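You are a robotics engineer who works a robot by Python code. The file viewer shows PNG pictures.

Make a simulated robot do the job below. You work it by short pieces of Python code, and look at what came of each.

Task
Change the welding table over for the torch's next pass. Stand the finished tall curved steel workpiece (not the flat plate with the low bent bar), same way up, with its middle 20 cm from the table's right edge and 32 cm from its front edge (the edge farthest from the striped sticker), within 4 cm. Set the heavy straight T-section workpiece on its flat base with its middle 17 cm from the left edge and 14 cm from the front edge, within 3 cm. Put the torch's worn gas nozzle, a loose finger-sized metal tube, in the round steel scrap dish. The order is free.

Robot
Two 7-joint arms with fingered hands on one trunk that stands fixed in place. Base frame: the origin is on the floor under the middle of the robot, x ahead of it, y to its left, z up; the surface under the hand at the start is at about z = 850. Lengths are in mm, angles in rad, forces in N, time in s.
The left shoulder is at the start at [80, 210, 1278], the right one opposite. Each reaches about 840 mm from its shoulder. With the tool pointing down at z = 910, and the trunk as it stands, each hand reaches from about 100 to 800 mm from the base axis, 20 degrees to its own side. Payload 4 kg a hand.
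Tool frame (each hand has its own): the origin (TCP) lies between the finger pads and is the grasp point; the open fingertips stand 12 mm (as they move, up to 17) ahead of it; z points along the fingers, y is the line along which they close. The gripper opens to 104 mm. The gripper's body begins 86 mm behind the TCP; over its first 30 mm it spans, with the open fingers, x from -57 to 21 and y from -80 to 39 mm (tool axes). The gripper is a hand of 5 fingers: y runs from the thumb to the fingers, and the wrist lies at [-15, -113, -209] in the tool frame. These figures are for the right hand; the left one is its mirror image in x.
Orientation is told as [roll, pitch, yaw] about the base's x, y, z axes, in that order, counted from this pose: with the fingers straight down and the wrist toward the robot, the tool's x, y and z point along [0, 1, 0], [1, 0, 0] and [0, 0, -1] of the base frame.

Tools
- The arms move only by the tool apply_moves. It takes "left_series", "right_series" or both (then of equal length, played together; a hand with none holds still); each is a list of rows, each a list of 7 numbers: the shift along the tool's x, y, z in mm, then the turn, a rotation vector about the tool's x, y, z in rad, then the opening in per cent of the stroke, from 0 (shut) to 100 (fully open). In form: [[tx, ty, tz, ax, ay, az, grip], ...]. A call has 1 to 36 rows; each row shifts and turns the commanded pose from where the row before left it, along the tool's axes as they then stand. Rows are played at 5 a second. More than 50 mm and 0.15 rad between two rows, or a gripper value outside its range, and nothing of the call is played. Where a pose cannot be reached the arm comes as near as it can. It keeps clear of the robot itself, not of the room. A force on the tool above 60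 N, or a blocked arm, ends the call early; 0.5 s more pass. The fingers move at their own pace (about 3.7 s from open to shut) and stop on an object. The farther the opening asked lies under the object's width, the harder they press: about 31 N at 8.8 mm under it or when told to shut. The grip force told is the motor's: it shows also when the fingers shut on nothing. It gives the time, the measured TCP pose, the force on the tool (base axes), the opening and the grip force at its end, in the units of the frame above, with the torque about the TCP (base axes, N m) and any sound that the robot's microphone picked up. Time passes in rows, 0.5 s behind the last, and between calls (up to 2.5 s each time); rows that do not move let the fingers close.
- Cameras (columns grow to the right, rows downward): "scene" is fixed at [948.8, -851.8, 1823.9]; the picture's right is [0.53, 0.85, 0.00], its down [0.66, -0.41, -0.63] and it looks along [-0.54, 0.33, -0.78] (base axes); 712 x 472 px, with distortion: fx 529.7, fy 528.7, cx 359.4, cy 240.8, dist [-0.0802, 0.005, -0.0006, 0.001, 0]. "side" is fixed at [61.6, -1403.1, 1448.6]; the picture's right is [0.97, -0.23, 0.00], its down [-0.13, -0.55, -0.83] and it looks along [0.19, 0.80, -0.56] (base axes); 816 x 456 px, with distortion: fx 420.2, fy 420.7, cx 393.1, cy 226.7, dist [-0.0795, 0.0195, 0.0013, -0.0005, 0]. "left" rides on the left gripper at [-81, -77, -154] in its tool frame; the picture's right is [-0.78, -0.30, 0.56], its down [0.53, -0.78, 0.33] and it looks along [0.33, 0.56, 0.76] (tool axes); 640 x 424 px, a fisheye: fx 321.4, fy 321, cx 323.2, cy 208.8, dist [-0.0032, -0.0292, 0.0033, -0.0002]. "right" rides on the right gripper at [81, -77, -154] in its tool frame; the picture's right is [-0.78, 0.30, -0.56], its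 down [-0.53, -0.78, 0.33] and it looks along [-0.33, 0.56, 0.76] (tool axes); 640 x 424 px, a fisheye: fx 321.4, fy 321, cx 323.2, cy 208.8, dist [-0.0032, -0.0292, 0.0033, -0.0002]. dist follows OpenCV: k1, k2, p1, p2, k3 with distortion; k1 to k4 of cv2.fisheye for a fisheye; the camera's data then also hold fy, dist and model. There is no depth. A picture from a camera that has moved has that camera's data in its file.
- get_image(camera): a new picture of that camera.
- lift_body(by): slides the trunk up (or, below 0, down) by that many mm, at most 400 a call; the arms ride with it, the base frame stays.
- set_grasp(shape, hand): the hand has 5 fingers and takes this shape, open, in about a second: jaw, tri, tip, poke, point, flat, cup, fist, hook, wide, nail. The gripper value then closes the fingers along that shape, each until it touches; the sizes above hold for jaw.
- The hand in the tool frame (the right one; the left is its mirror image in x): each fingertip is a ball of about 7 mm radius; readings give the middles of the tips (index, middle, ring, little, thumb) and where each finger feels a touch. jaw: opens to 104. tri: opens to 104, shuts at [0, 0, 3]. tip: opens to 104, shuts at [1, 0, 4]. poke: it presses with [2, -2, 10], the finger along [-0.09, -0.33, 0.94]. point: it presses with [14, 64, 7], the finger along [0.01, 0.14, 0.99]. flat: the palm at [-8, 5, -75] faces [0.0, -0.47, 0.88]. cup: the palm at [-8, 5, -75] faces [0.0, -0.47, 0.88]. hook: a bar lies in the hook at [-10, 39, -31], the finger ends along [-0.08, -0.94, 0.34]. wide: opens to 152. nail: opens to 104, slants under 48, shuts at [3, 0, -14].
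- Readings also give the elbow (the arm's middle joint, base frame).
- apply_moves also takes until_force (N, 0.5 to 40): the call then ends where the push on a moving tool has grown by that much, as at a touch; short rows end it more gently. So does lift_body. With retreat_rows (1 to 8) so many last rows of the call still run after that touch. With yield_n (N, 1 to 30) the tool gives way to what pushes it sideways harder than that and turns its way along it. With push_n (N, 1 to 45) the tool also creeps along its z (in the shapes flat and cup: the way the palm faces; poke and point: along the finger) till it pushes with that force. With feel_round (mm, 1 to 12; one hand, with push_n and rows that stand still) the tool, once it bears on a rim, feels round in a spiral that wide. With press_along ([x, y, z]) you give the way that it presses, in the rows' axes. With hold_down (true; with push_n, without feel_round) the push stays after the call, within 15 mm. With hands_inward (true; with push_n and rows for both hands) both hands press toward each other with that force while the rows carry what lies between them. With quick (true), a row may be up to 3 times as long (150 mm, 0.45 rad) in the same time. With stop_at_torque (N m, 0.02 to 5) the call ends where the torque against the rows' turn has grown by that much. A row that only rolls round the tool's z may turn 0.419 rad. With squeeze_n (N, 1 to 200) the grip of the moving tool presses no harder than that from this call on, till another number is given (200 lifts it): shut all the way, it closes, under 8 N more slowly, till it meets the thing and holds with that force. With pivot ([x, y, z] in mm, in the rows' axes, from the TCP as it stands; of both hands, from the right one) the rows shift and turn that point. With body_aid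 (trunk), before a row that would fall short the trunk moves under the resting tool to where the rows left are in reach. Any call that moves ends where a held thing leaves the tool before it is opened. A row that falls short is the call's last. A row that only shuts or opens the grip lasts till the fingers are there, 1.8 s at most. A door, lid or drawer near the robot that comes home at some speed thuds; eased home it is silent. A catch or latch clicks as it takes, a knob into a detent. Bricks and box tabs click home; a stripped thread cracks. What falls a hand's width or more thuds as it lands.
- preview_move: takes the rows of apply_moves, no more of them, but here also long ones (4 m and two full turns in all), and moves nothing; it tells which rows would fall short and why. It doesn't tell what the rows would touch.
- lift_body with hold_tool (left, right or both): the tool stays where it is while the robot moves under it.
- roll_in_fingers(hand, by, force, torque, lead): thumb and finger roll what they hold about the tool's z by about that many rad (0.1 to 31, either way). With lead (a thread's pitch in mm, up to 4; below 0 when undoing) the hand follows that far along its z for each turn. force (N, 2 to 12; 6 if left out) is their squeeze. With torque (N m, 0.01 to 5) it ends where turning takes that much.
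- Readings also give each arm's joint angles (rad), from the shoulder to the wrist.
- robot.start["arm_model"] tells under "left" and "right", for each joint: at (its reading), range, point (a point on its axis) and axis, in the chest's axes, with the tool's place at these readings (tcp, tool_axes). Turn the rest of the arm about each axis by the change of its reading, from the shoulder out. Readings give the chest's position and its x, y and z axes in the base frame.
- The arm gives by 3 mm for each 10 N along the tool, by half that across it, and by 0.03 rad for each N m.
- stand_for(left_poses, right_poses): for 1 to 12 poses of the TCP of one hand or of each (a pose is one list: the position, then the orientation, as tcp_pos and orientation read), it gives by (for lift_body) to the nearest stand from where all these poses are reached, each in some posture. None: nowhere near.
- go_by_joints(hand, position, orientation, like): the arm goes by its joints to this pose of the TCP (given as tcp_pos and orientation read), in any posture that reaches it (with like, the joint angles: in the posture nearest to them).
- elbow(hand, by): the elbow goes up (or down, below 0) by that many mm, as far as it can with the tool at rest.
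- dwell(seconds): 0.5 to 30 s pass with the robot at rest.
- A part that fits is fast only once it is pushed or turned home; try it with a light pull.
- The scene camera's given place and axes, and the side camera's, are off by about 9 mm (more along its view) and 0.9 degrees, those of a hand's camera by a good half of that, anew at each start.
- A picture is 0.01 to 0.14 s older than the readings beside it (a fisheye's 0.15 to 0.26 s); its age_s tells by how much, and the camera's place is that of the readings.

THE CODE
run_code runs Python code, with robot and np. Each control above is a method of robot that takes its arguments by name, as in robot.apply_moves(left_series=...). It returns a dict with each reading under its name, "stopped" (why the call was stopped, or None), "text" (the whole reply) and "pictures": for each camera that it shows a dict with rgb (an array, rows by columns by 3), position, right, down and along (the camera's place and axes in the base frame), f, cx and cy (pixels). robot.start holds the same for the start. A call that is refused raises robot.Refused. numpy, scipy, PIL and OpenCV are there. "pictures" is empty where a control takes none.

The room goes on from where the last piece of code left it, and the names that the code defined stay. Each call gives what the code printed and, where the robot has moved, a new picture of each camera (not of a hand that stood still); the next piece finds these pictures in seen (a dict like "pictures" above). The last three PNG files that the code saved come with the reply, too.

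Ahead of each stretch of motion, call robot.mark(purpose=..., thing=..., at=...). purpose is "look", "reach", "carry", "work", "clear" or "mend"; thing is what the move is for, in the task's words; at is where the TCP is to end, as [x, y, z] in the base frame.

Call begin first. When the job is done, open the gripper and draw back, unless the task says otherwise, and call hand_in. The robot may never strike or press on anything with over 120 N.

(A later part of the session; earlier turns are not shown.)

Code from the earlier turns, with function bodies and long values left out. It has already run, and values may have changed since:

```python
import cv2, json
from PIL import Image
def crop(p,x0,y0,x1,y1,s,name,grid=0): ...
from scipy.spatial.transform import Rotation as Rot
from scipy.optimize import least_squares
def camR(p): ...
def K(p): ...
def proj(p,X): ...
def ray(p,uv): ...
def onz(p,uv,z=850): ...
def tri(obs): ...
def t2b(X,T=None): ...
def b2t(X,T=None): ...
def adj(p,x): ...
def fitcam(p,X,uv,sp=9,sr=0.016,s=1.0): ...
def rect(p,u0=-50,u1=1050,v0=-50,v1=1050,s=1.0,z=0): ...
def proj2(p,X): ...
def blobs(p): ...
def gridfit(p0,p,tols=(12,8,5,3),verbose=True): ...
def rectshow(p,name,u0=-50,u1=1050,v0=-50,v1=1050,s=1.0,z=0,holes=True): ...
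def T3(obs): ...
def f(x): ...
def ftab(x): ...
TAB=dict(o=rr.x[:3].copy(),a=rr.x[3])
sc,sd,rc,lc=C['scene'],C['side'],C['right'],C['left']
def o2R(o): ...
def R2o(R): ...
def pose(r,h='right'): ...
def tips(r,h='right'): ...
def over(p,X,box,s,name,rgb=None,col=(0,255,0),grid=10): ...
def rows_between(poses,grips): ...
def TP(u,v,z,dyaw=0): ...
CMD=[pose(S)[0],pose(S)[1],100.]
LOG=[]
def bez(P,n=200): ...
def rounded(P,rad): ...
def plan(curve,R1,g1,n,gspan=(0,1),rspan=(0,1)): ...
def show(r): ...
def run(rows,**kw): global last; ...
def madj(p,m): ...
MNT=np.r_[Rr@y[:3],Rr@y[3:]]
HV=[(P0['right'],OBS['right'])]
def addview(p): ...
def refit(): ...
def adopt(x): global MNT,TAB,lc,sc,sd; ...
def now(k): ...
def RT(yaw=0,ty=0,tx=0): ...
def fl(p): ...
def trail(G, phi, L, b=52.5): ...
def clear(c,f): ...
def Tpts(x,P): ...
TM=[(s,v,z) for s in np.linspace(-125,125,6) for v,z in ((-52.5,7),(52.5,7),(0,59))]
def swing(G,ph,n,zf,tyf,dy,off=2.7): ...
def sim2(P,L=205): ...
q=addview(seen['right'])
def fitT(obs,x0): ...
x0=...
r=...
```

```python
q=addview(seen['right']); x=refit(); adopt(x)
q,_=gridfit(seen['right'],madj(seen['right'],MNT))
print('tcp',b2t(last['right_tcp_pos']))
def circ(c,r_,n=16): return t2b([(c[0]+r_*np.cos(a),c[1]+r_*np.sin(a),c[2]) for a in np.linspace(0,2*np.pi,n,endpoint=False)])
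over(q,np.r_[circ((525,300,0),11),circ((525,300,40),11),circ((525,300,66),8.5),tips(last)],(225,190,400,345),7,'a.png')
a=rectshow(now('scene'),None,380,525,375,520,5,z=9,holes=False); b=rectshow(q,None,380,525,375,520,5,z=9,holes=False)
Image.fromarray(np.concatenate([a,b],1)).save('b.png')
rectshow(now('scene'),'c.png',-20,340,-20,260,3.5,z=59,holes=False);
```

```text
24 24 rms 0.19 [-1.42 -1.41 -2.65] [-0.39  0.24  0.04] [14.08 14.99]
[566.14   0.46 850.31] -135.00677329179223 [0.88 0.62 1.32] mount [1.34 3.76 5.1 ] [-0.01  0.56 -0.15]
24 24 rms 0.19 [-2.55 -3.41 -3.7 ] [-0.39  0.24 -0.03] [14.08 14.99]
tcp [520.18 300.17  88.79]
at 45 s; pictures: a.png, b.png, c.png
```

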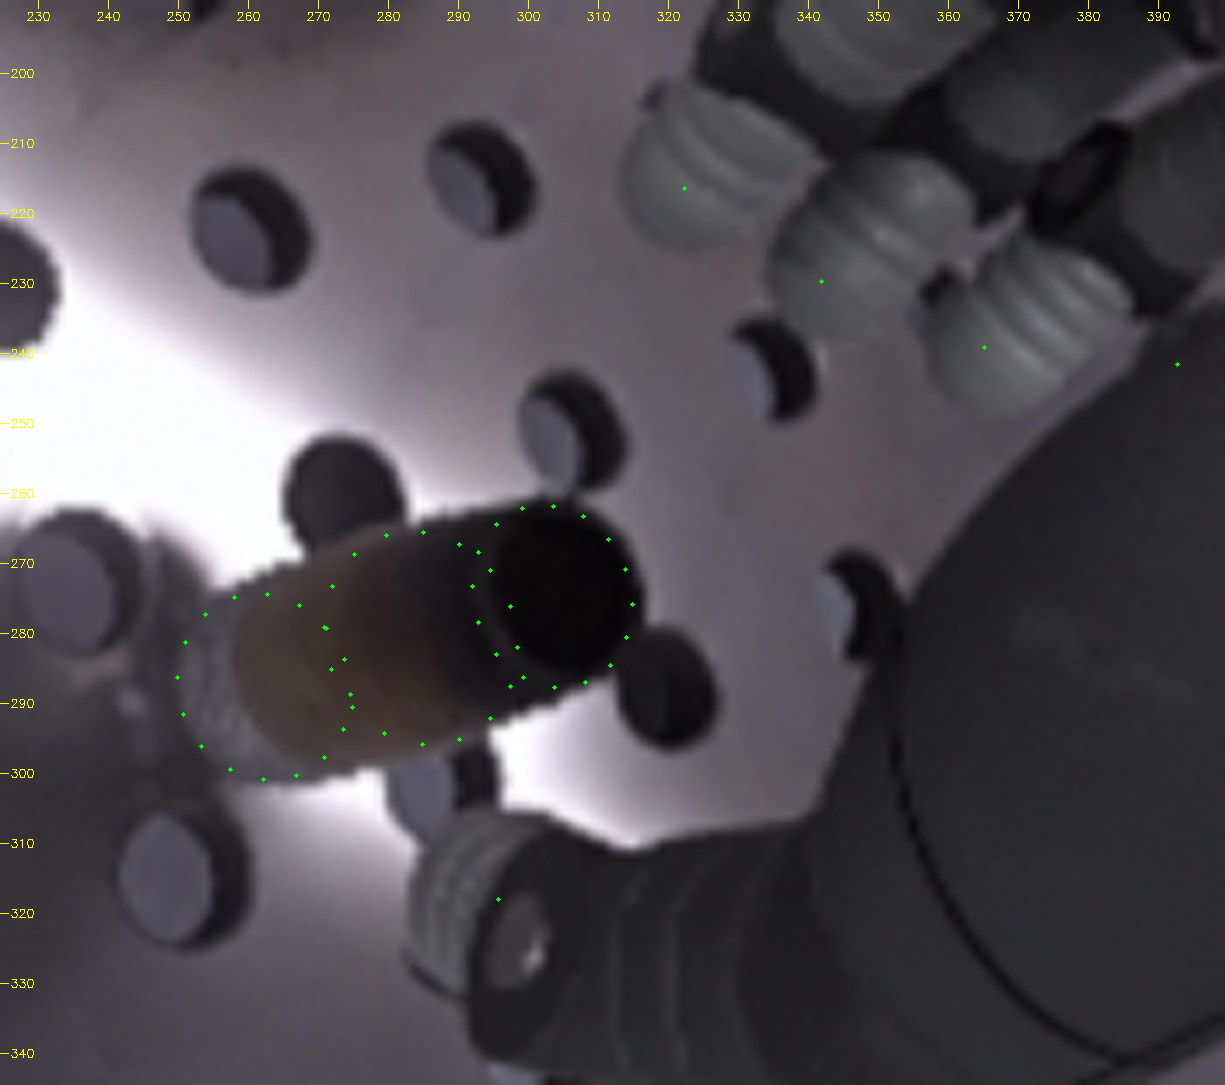

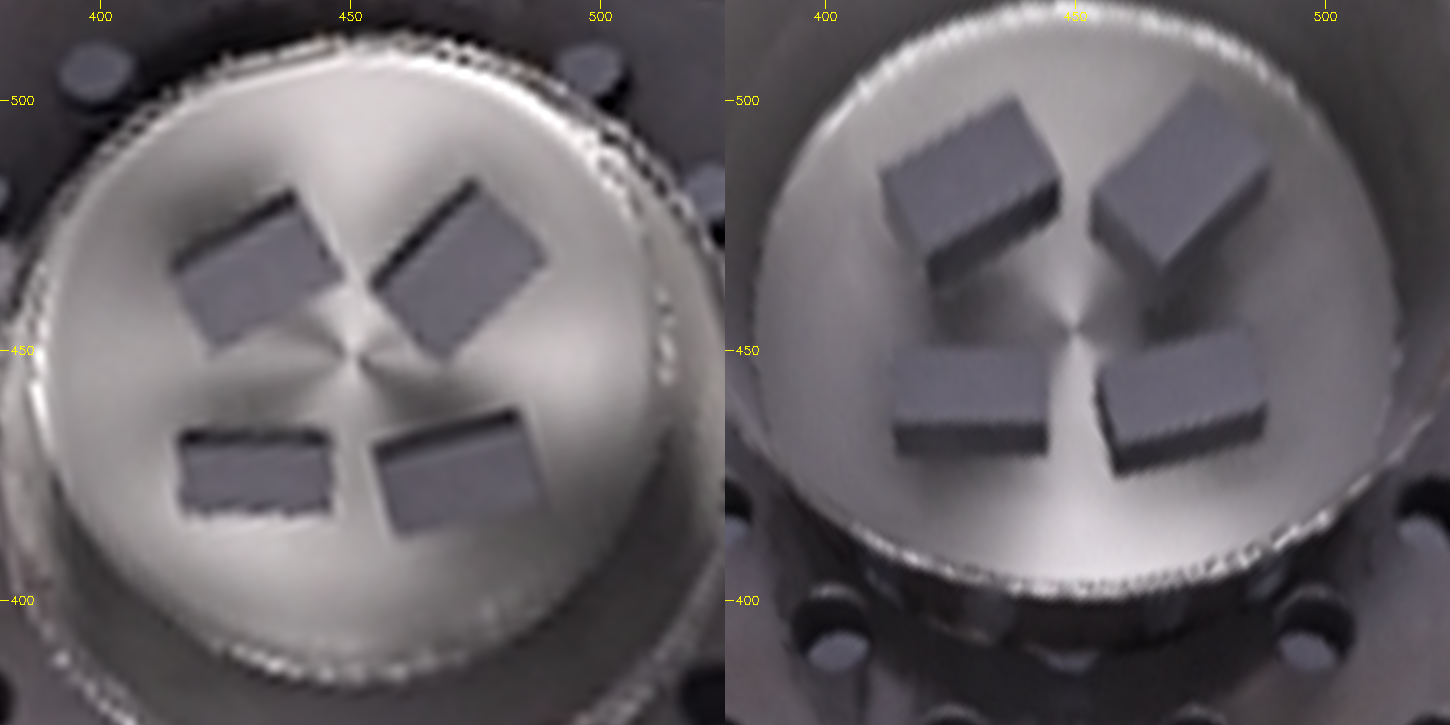

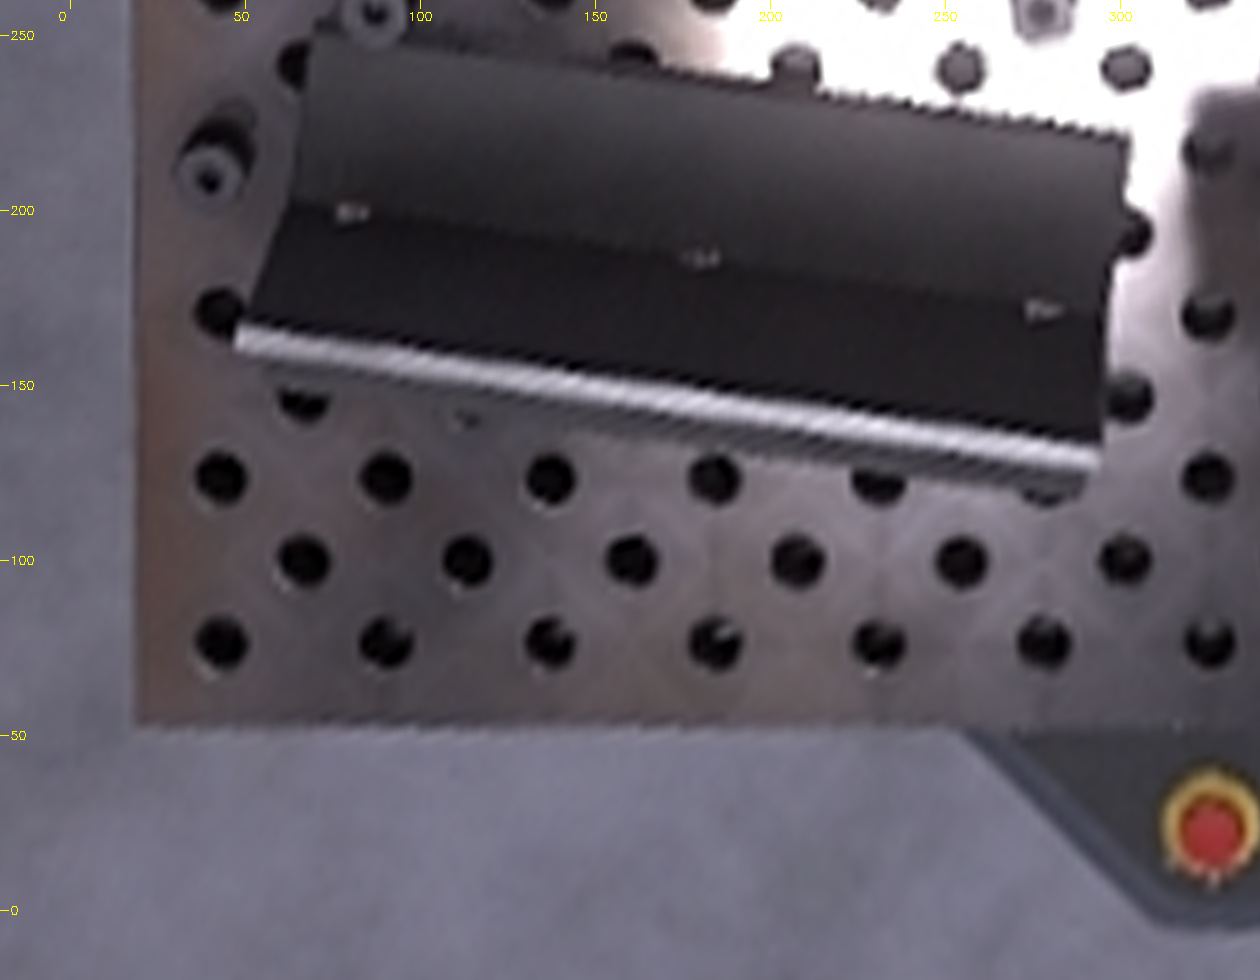

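```python
Rg=RT(-20,40)
hdir=Rg@np.array([np.cos(np.radians(40)),0,np.sin(np.radians(40))])
pg=t2b([525,300,40])-hdir*1.0+Rg[:,1]*0.5
W=[(CMD[0],CMD[1]),(pg,Rg),(t2b([525,300,95]),Rg),(t2b([480,380,110]),RT(-10,0)),(t2b([437,446,80]),RT(0,-45)),(t2b([437,446,33]),RT(0,-45))]
pv=robot.preview_move(right_series=rows_between(W,[30]*9)); print(pv['text'])
if pv['text'].startswith('every row is in reach'):
    robot.mark(purpose='reach',thing='worn gas nozzle',at=fl(pg))
    r=run(plan(bez([CMD[0],pg]),Rg,40,11,gspan=(0.6,1),rspan=(0,0.85))+[[0,0,0,0,0,0,0]]*2,squeeze_n=12)
```

```text
right hand would fall short: row 5 (row 5: joint 4 at its end (1 is at the shoulder); short by 13.0 mm and 0.0 rad; the last pose is in reach with the trunk moved by -50.0 mm; with body_aid the robot looks for a place from which the rows are in reach)
right fingertips at the last pose, as now bent (base frame): [[596.0, -646.0, 876.0], [588.0, -654.0, 888.0], [582.0, -661.0, 903.0], [582.0, -664.0, 921.0], [546.0, -601.0, 881.0]]
at 45 s; pictures: scene, side
```

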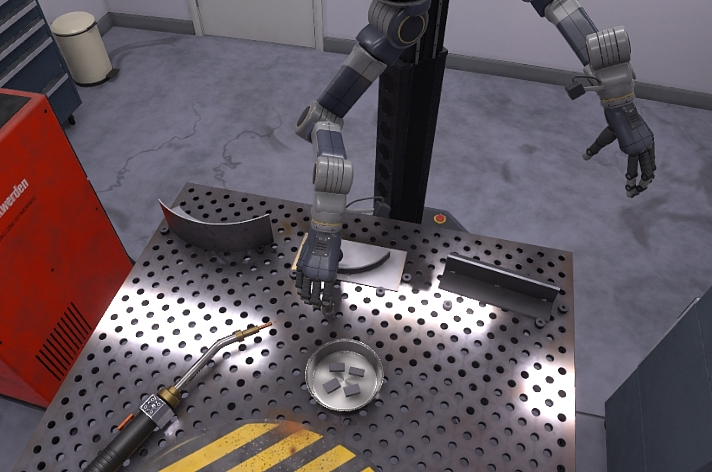

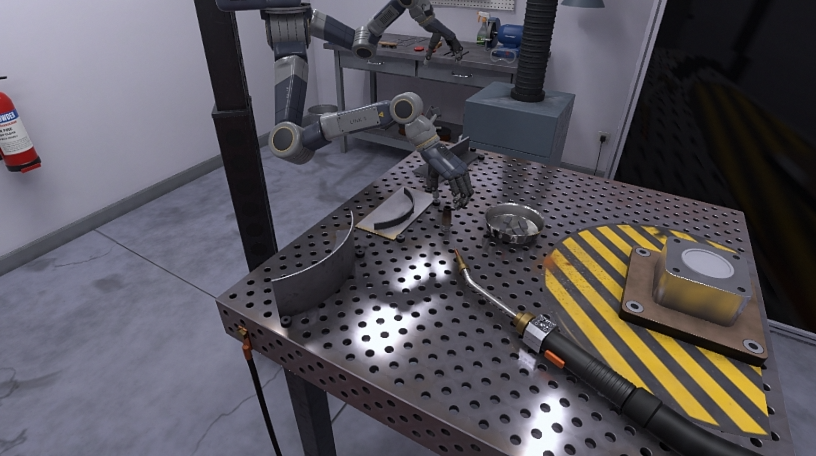

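```python
def RT2(yaw,tx,ty):
    Rt=Rot.from_euler('z',TAB['a']).as_matrix()
    return Rt@Rot.from_euler('ZXY',np.radians([yaw,tx,ty])).as_matrix()@Rt.T@TP(0,0,0)[1]
Rg=RT(-12,40)
hdir=Rg@np.array([np.cos(np.radians(40)),0,np.sin(np.radians(40))])
pg=t2b([525,300,40])-hdir*1.0+Rg[:,1]*0.5
Rp=RT2(8,10,-46)
W=[(CMD[0],CMD[1]),(pg,Rg),(t2b([525,300,95]),Rg),(t2b([480,380,110]),RT(-5,0)),(t2b([437,446,80]),Rp),(t2b([437,446,30]),Rp)]
pv=robot.preview_move(right_series=rows_between(W,[30]*9)); print(pv['text'])
if pv['text'].startswith('every row is in reach'):
    robot.mark(purpose='reach',thing='worn gas nozzle',at=fl(pg))
    r=run(plan(bez([CMD[0],pg]),Rg,40,11,gspan=(0.6,1),rspan=(0,0.85))+[[0,0,0,0,0,0,0]]*2,squeeze_n=12)
```

```text
every row is in reach
right fingertips at the last pose, as now bent (base frame): [[600.0, -643.0, 879.0], [591.0, -651.0, 891.0], [584.0, -657.0, 906.0], [582.0, -657.0, 924.0], [544.0, -605.0, 872.0]]
max step 6.7 0.116
time: 48.6
right_tcp_pos: [404.1, -583.0, 888.5]
right_orientation: [0.698, 0.001, -0.997]
right_wrist_force: [0.6, -0.3, -0.6]
right_mean force: [-0.26, 0.18, -0.06]
right_torque: [-0.02, -0.01, -0.02]
right_gripper_width: 17.5
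right_grip_force: 11.7
right_shape: jaw
right_fingertips: [[6.1, 15.9, 3.5], [-11.1, 16.2, 4.0], [-27.6, 9.3, 0.7], [-42.4, 11.7, -11.9], [0.7, -16.2, 3.3]]
right_touch: [[5.2, 11.5, 4.0], [-10.7, 11.3, 5.2], -, -, [1.3, -10.5, 3.3]]
right_joint angles: [1.59, 0.396, -0.555, 1.323, 0.895, -1.03, 0.017]
right_elbow: [68.0, -309.3, 995.4]
right joints allow a turn about the tool's z of: [2.443, -1.396]
chest position: [2.1, -1.6, 1277.5]
table tcp [527.11 298.04  38.19] cmd [526.08 300.28  40.  ]
at 49 s; pictures: scene, right, side
```

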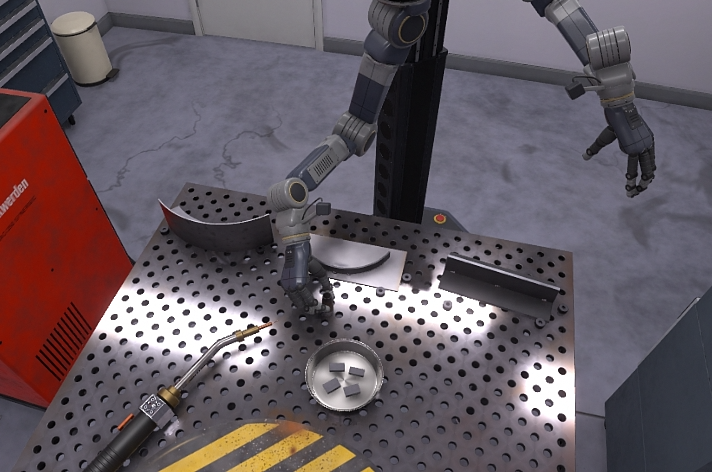

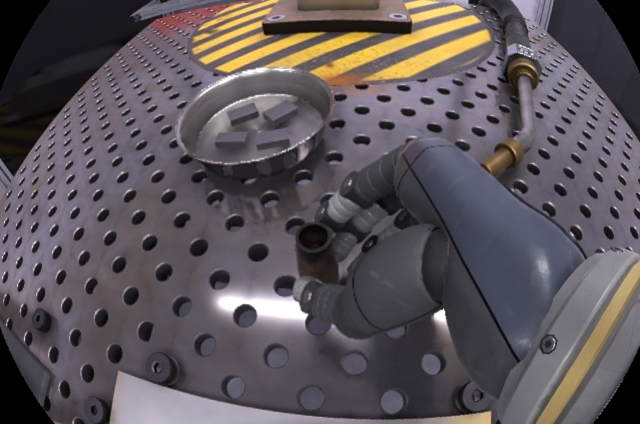

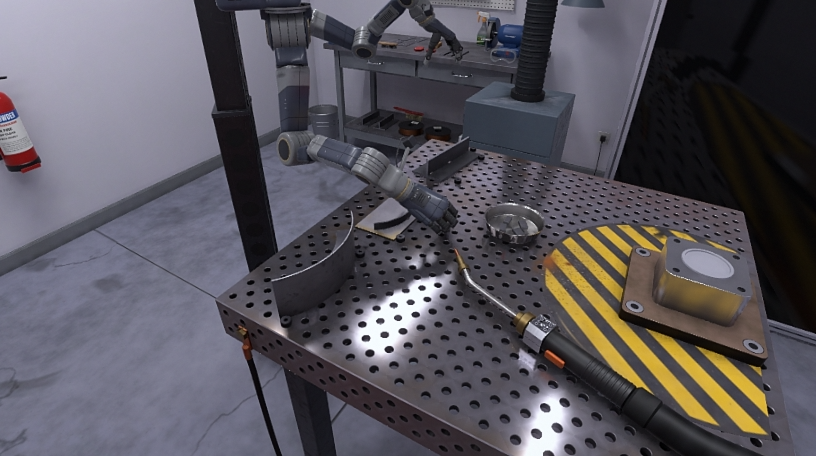

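```python
prevR=seen['right']
Rp=RT2(8,7,-47)
p1=t2b([439,446,62])
rows=plan(bez([CMD[0],t2b([526,300,125]),t2b([439,446,135]),p1]),Rp,0,20,rspan=(0.1,1))
pv=robot.preview_move(right_series=rows+rows_between([(p1,Rp),(t2b([439,446,31]),Rp)],[0])); print(pv['text'])
if pv['text'].startswith('every row is in reach'):
    robot.mark(purpose='carry',thing='worn gas nozzle',at=fl(t2b([439,446,34])))
    r=run(rows)
```

```text
max step 17.3 0.127
every row is in reach
right fingertips at the last pose, as now bent (base frame): [[585.0, -634.0, 876.0], [577.0, -642.0, 888.0], [565.0, -645.0, 902.0], [564.0, -645.0, 921.0], [557.0, -617.0, 877.0]]
time: 53.1
right_tcp_pos: [569.7, -624.6, 911.6]
right_orientation: [-0.821, -0.126, -0.646]
right_wrist_force: [0.0, 0.6, -0.8]
right_torque: [-0.02, -0.02, -0.01]
right_gripper_width: 15.9
right_grip_force: 11.8
right_shape: jaw
right_fingertips: [[5.0, 15.8, 4.3], [-11.0, 14.8, 4.0], [-27.6, 9.3, 0.7], [-42.4, 11.7, -11.9], [0.8, -17.2, 3.2]]
right_touch: [[4.2, 11.3, 4.2], [-10.3, 9.8, 4.6], -, -, [1.2, -11.8, 4.9]]
right_joint angles: [0.712, 0.997, -1.042, 0.578, -0.304, -1.103, 0.632]
right_elbow: [256.9, -383.9, 1104.7]
right joints allow a turn about the tool's z of: [0.349, -1.047]
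chest position: [4.2, -2.9, 1276.9]
table tcp [439.41 444.55  61.29] cmd [439. 446.  62.]
at 53 s; pictures: scene, right, side
```

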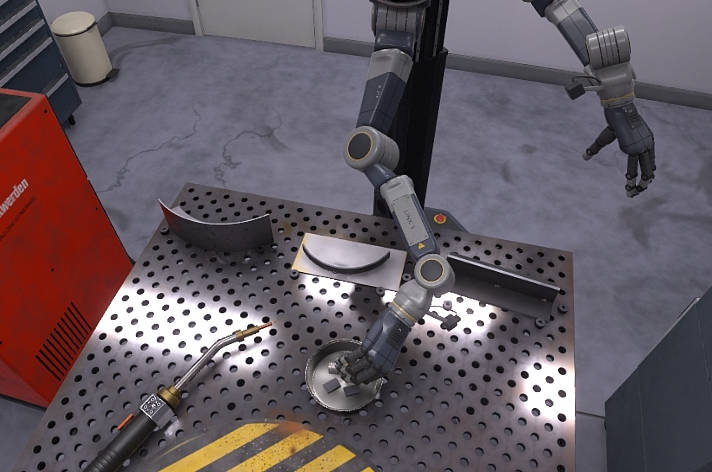

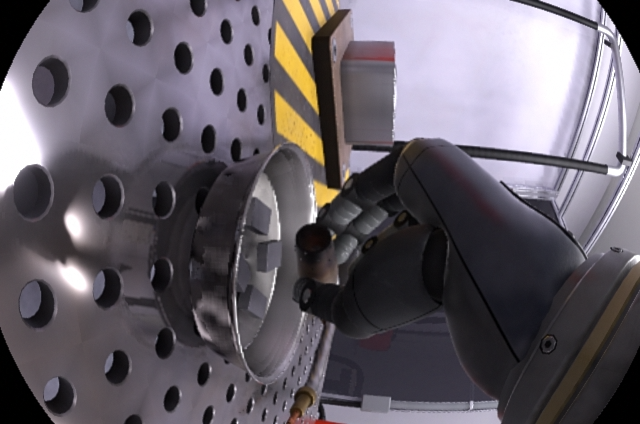

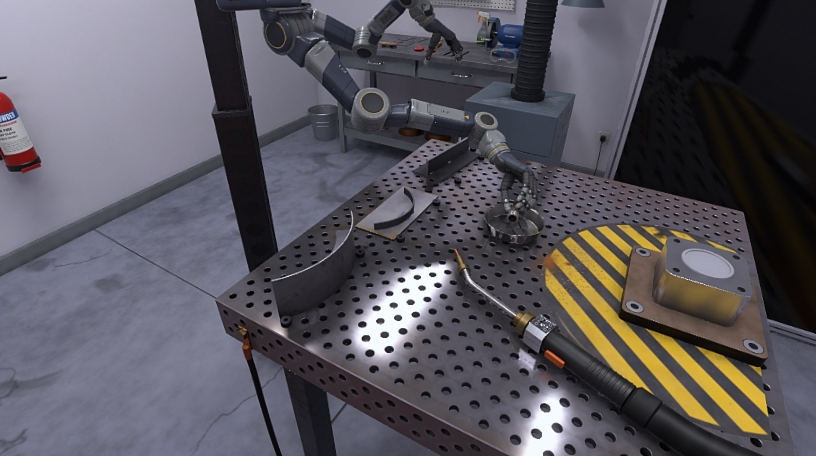

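```python
r=run(plan(bez([CMD[0],t2b([439,448,35.5])]),Rp,0,7),until_force=2.5)
```

```text
max step 5.7 0.0
time: 54.8
right_tcp_pos: [573.1, -625.6, 884.8]
right_orientation: [-0.821, -0.126, -0.646]
right_wrist_force: [-0.2, 0.8, -0.4]
right_torque: [-0.01, 0.02, 0.03]
right_gripper_width: 16.0
right_grip_force: 12.1
right_shape: jaw
right_fingertips: [[4.3, 14.9, 4.1], [-11.0, 14.8, 4.0], [-27.6, 9.3, 0.7], [-42.4, 11.7, -11.9], [0.0, -17.2, 3.2]]
right_touch: [[3.7, 10.5, 4.1], [-10.0, 11.0, 4.8], -, -, [0.3, -11.9, 4.1]]
right_joint angles: [0.646, 1.002, -1.04, 0.431, -0.321, -1.023, 0.707]
right_elbow: [265.8, -374.2, 1109.7]
right joints allow a turn about the tool's z of: [0.175, -1.047]
chest position: [4.3, -2.7, 1276.9]
table tcp [437.72 447.66  34.49] cmd [439.  448.   35.5]
at 55 s; pictures: scene, right, side
```

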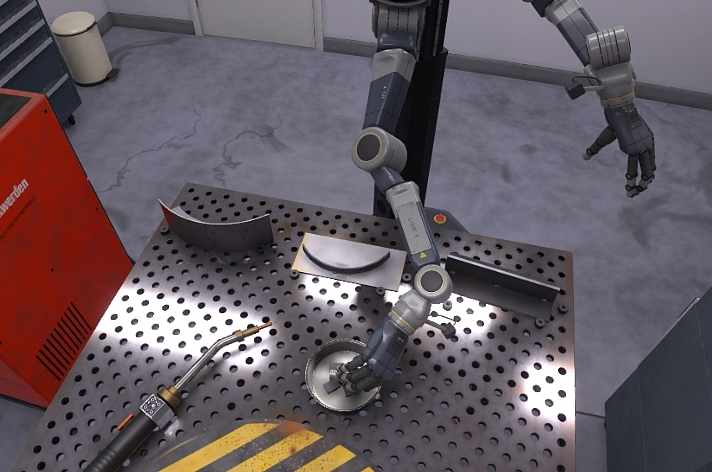

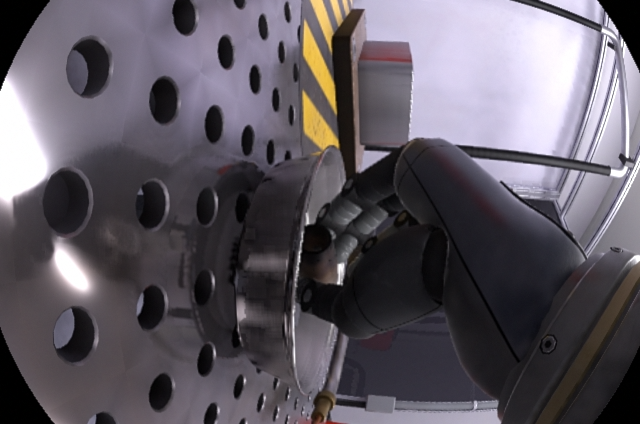

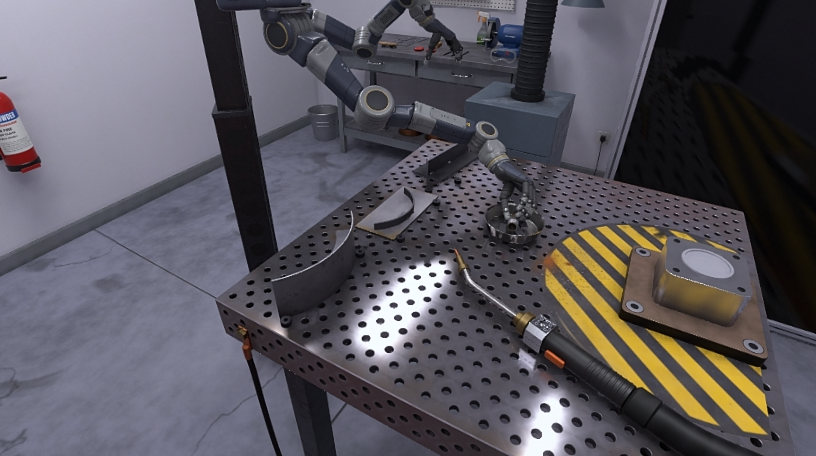

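```python
robot.mark(purpose='clear',thing='worn gas nozzle',at=fl(t2b([445,445,120])))
r=run([[0,0,0,0,0,0,33]])
pc=t2b([833,180.5,125])
rows=plan(rounded([CMD[0],t2b([439,448,160]),t2b([833,180.5,160]),pc],[85,50]),RT(3.3,0),68,21,gspan=(0.25,0.7),rspan=(0.12,0.85))
robot.mark(purpose='reach',thing='tall curved steel workpiece',at=fl(t2b([833,180.5,44])))
pv=robot.preview_move(right_series=rows); print(pv['text'])
if pv['text'].startswith('every row is in reach'): r=run(rows,squeeze_n=200)
```

```text
time: 56.1
right_tcp_pos: [571.9, -626.8, 884.8]
right_orientation: [-0.821, -0.126, -0.644]
right_wrist_force: [-0.3, -0.1, 0.1]
right_mean force: [0.0, 0.27, 0.17]
right_torque: [-0.02, 0.0, 0.01]
right_gripper_width: 32.7
right_grip_force: 0.1
right_shape: jaw
right_fingertips: [[5.7, 23.8, 3.8], [-11.7, 24.4, 3.5], [-27.9, 25.1, 1.4], [-41.4, 25.7, -12.4], [0.0, -24.8, 2.6]]
right_joint angles: [0.648, 1.0, -1.04, 0.429, -0.321, -1.021, 0.709]
right_elbow: [265.8, -374.2, 1109.7]
right joints allow a turn about the tool's z of: [0.175, -1.047]
chest position: [4.3, -2.7, 1276.9]
table tcp [439.41 447.66  34.49] cmd [439.  448.   35.5]
max step 42.0 0.081
every row is in reach
right fingertips at the last pose, as now bent (base frame): [[125.0, -728.0, 970.0], [115.0, -740.0, 970.0], [104.0, -753.0, 973.0], [95.0, -764.0, 986.0], [85.0, -699.0, 971.0]]
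time: 60.8
right_tcp_pos: [104.7, -716.1, 973.5]
right_orientation: [0.005, 0.003, -0.727]
right_wrist_force: [0.3, -0.3, 0.5]
right_torque: [-0.01, 0.0, -0.02]
right_gripper_width: 72.1
right_grip_force: 0.0
right_shape: jaw
right_fingertips: [[5.7, 42.1, 4.4], [-11.0, 41.7, 4.1], [-26.3, 41.8, 0.9], [-42.9, 44.5, -13.2], [-0.4, -43.1, 3.1]]
right_joint angles: [1.623, 0.728, 0.182, 1.288, 0.433, -1.653, -0.935]
right_elbow: [74.8, -396.1, 1037.8]
right joints allow a turn about the tool's z of: [3.316, -1.396]
chest position: [2.2, -1.6, 1278.2]
table tcp [832.95 180.49 123.19] cmd [833.  180.5 125. ]
at 61 s; pictures: scene, right, side
```

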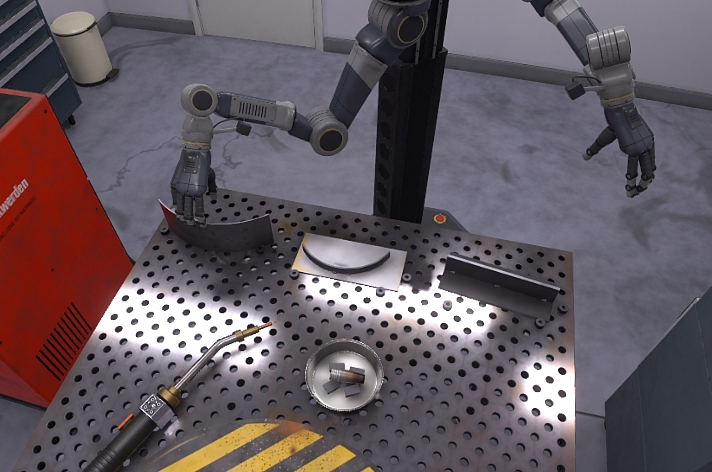

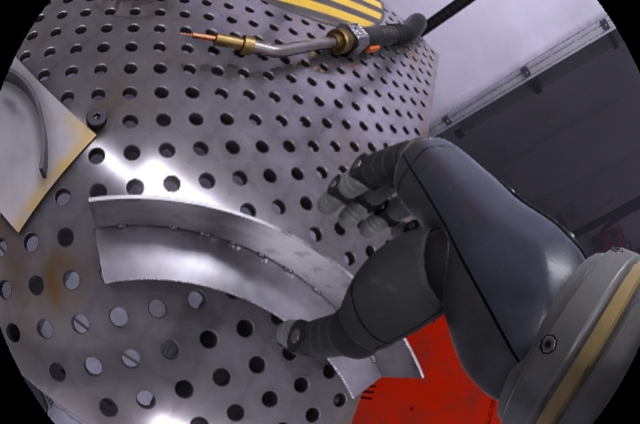

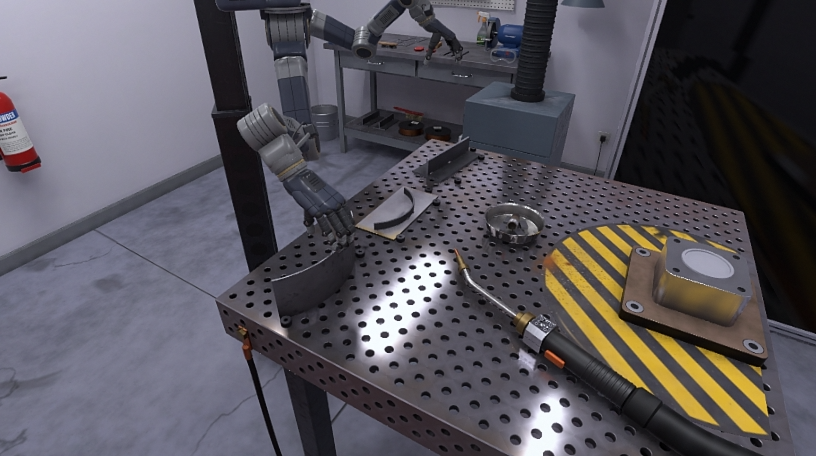

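```python
q=addview(seen['right'])
CC=np.array([846.9,-0.95])
def arc(r_,z,a0=51.3,a1=135.4,n=13,c=None):
    c=CC if c is None else c
    return t2b([(c[0]+r_*np.cos(a),c[1]+r_*np.sin(a),z) for a in np.radians(np.linspace(a0,a1,n))])
over(q,np.r_[arc(201.3,100.5),arc(200,50),arc(161,50),tips(last)],(70,130,450,420),3.8,'a.png',grid=20)
print('rib left corner',T3([(q,(104,281.5)),(sd,(335,230.5))]),'right',T3([(q,(353.5,398.5)),(sc,(178,205.5))]))
# hand profile in tool planes
def toolrect(p,r,xp,s=4):
    P,R=pose(r); Y,Z=np.meshgrid(np.arange(-80,90,1/s),np.arange(-130,30,1/s))
    X=P+np.c_[np.full(Y.size,xp),Y.ravel(),Z.ravel()]@R.T
    uv=proj2(p,X).reshape(Y.shape+(2,)).astype(np.float32)
    im=cv2.remap(np.ascontiguousarray(p['rgb']).astype(np.uint8),uv[...,0],uv[...,1],cv2.INTER_CUBIC)
    im=(255*(im/255.)**0.65).astype(np.uint8)
    for y in range(-80,90,20):
        for z in range(-120,30,20): cv2.circle(im,(int((y+80)*s),int((z+130)*s)),3 if y==0 and z==0 else 1,(255,255,0),-1)
    cv2.line(im,(int(100*s),int(72.5*s)),(int(100*s),int(150*s)),(0,255,0),1)
    return im
qa=madj(HV[1][0],MNT)
Image.fromarray(np.concatenate([toolrect(qa,LOG[0],14),toolrect(now('side'),last,-45)],1)).save('b.png')
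crop(seen['scene'],295,330,395,420,8,'c.png',10)
```

```text
34 34 rms 0.26 [-1.75 -4.88 -3.72] [-0.38  0.28 -0.09] [13.97 15.17]
rib left corner (array([732.46, 113.59,  52.81]), [array([0.1, 0.6]), array([ 0.2, -0. ])]) right (array([949.41, 126.06,  51.07]), [array([-0.6, -0.3]), array([-0.2, -0.2])])
at 61 s; pictures: a.png, b.png, c.png
```

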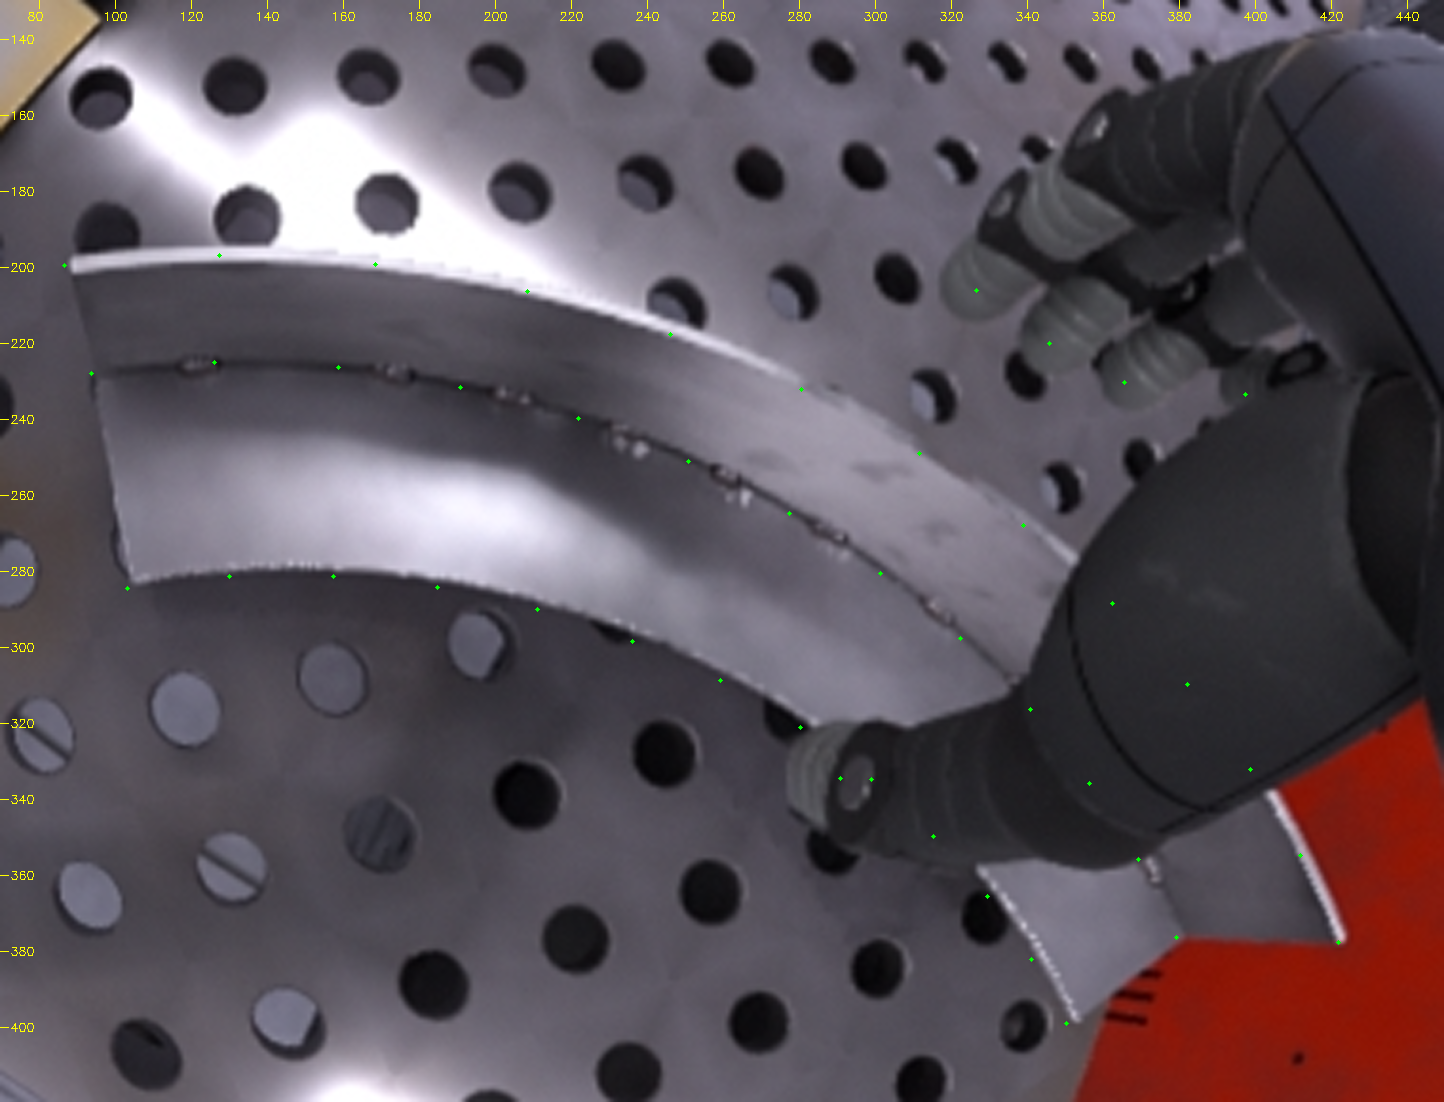

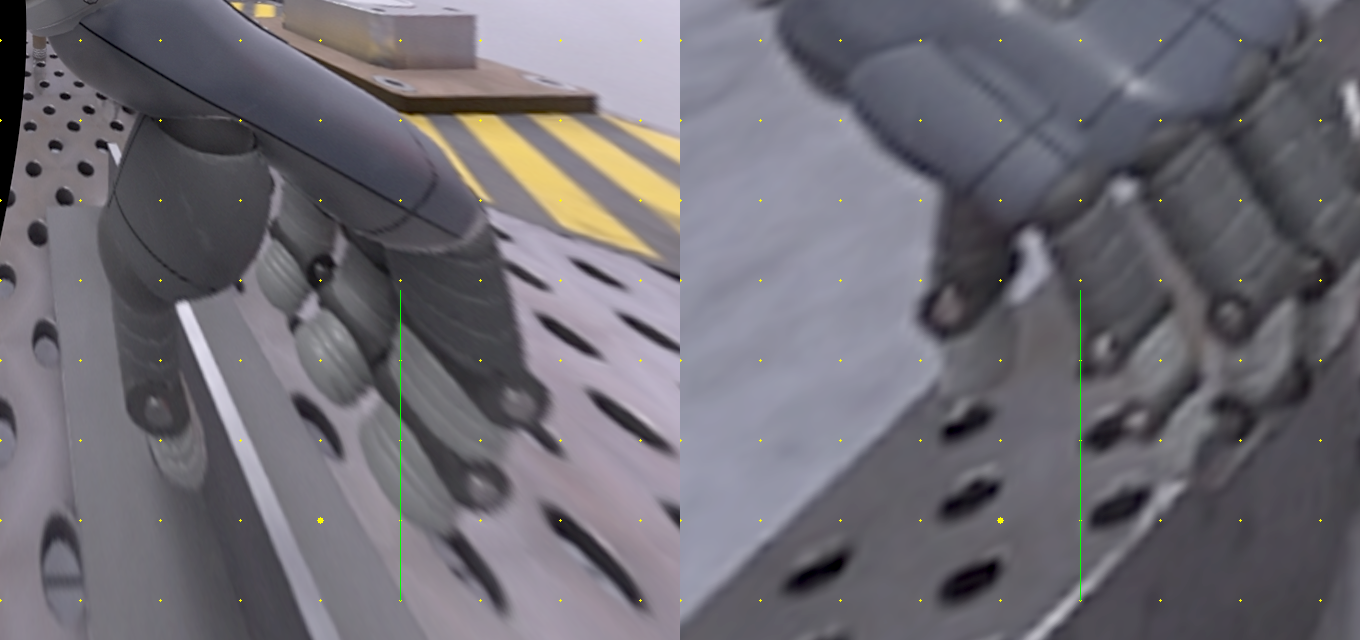

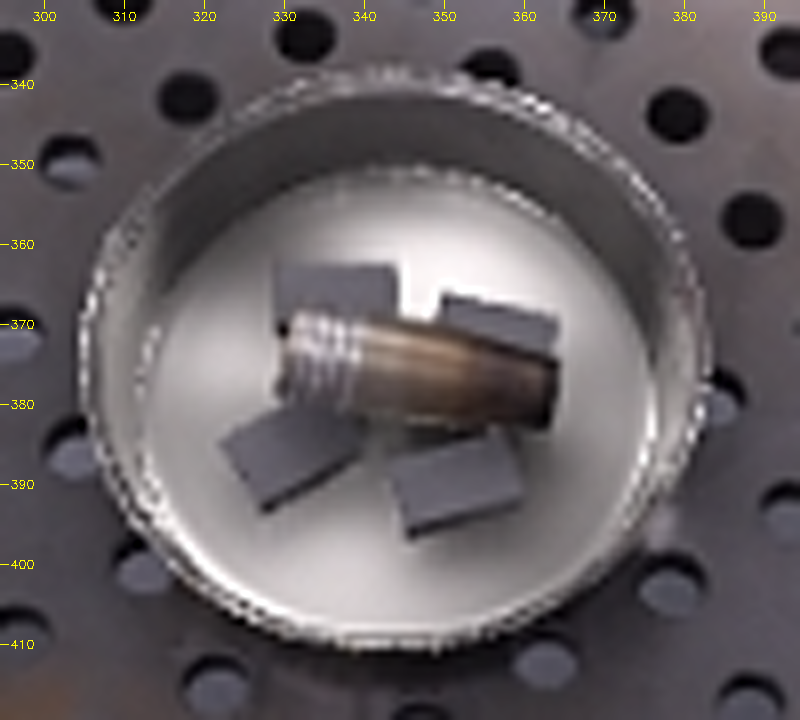

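```python
pg=t2b([834,182,46.5])
robot.mark(purpose='reach',thing='tall curved steel workpiece',at=fl(pg))
r=run(plan(bez([CMD[0],pg]),RT(3.3,0),58,8,gspan=(0.5,1))+[[0,0,0,0,0,0,0]]*2)
```

```text
max step 14.4 0.0
time: 65.7
right_tcp_pos: [104.9, -716.6, 896.1]
right_orientation: [0.005, 0.003, -0.727]
right_wrist_force: [-0.4, 0.0, -1.5]
right_mean force: [0.26, -0.02, -1.05]
right_torque: [-0.03, -0.02, 0.01]
right_gripper_width: 28.4
right_grip_force: 31.0
right_shape: jaw
right_fingertips: [[5.9, 20.2, 3.1], [-11.3, 20.4, 2.9], [-26.4, 17.3, 0.6], [-42.5, 17.8, -12.6], [1.4, -21.0, 2.2]]
right_touch: [[10.0, 26.8, -54.7], [-10.0, 14.8, 2.4], [-26.8, 12.9, -1.2], [-47.2, 18.6, -57.0], [0.9, -22.1, -12.4]]
right_joint angles: [1.618, 0.627, 0.195, 1.171, 0.447, -1.463, -1.044]
right_elbow: [74.7, -369.5, 1019.5]
right joints allow a turn about the tool's z of: [2.967, -1.222]
chest position: [3.0, -4.5, 1277.0]
table tcp [833.16 180.98  45.79] cmd [834.  182.   46.5]
at 66 s; pictures: scene, right, side
```

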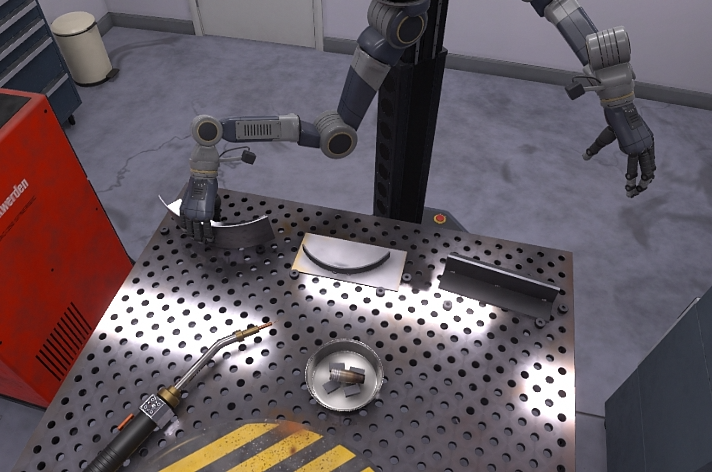

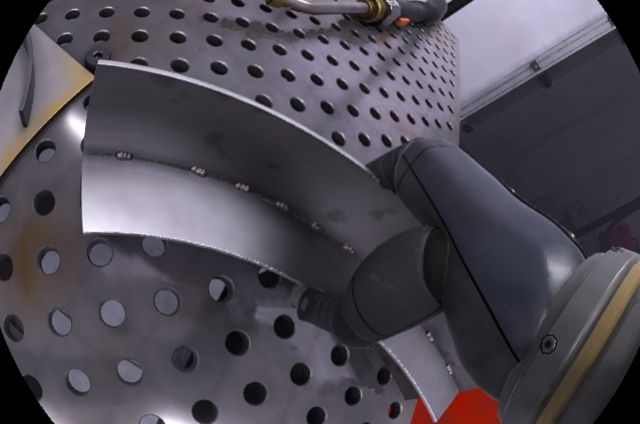

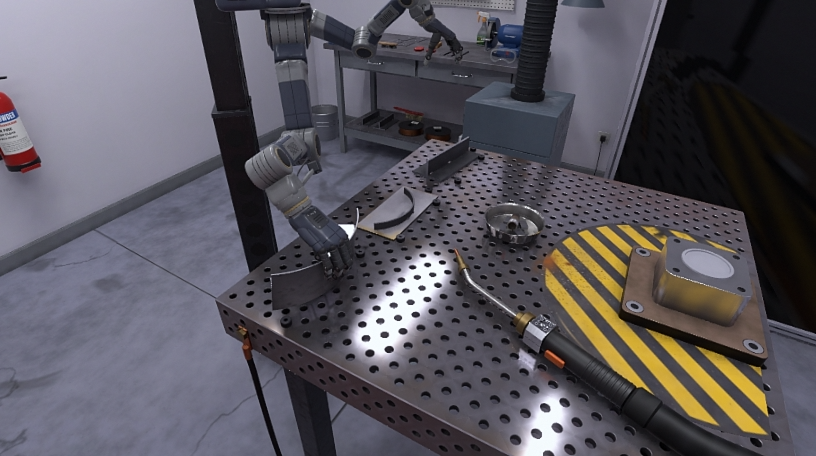

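```python
q=addview(seen['right'])
# piece frame: origin on the table under the middle (r=170), y outward
def cp(r_,a,z): return (r_*np.sin(np.radians(a)),r_*np.cos(np.radians(a))-170,z)
HA=42.0
def fitC(obs,x0):
    f=lambda x: np.concatenate([proj(p,Tpts(x,[P]))[0]-uv for p,P,uv in obs])
    r_=least_squares(f,x0); print(r_.x,r_.fun.round(1)); return r_.x
xc=fitC([(q,cp(201.3,-HA,100.5),(98.5,61.5)),(q,cp(162,-HA,52),(82.5,232.5)),(q,cp(200,-HA,52),(83,153)),(q,cp(162,HA,52),(435,421)),(now('scene'),cp(201.3,HA,100.5),(159.5,195.5)),(now('side'),cp(201.3,HA,100.5),(271.5,275)),(now('side'),cp(201.3,-HA,100.5),(357,207.5))],[837,169,5,3.3,0,-12])
CM=[cp(r_,a,z) for a in np.linspace(-HA,HA,9) for r_,z in ((201.3,100.5),(162,52),(202.5,0))]
print(b2t(Tpts(xc,[cp(202.5,a,0) for a in (-HA,0,HA)])))
over(q,Tpts(xc,CM),(60,30,500,424),2.8,'a.png',grid=20)
over(now('side'),Tpts(xc,CM),(250,180,390,340),6,'b.png')
over(now('scene'),Tpts(xc,CM),(140,170,300,280),7,'c.png')
```

```text
26 26 rms 0.27 [-3.86 -4.24 -4.43] [-0.44  0.3  -0.06] [13.1  15.31]
[835.69 156.01   7.5   -0.26   0.26 -11.46] [ 0.2  1.  -0.5 -0.2 -0.4 -1.1  0.4  0.1 -1.8 -0.  -0.8  0.7 -0.   0.5]
[[700.12 137.5   11.98]
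 [835.81 187.86   1.04]
 [971.12 136.27  10.77]]
at 66 s; pictures: a.png, b.png, c.png
```

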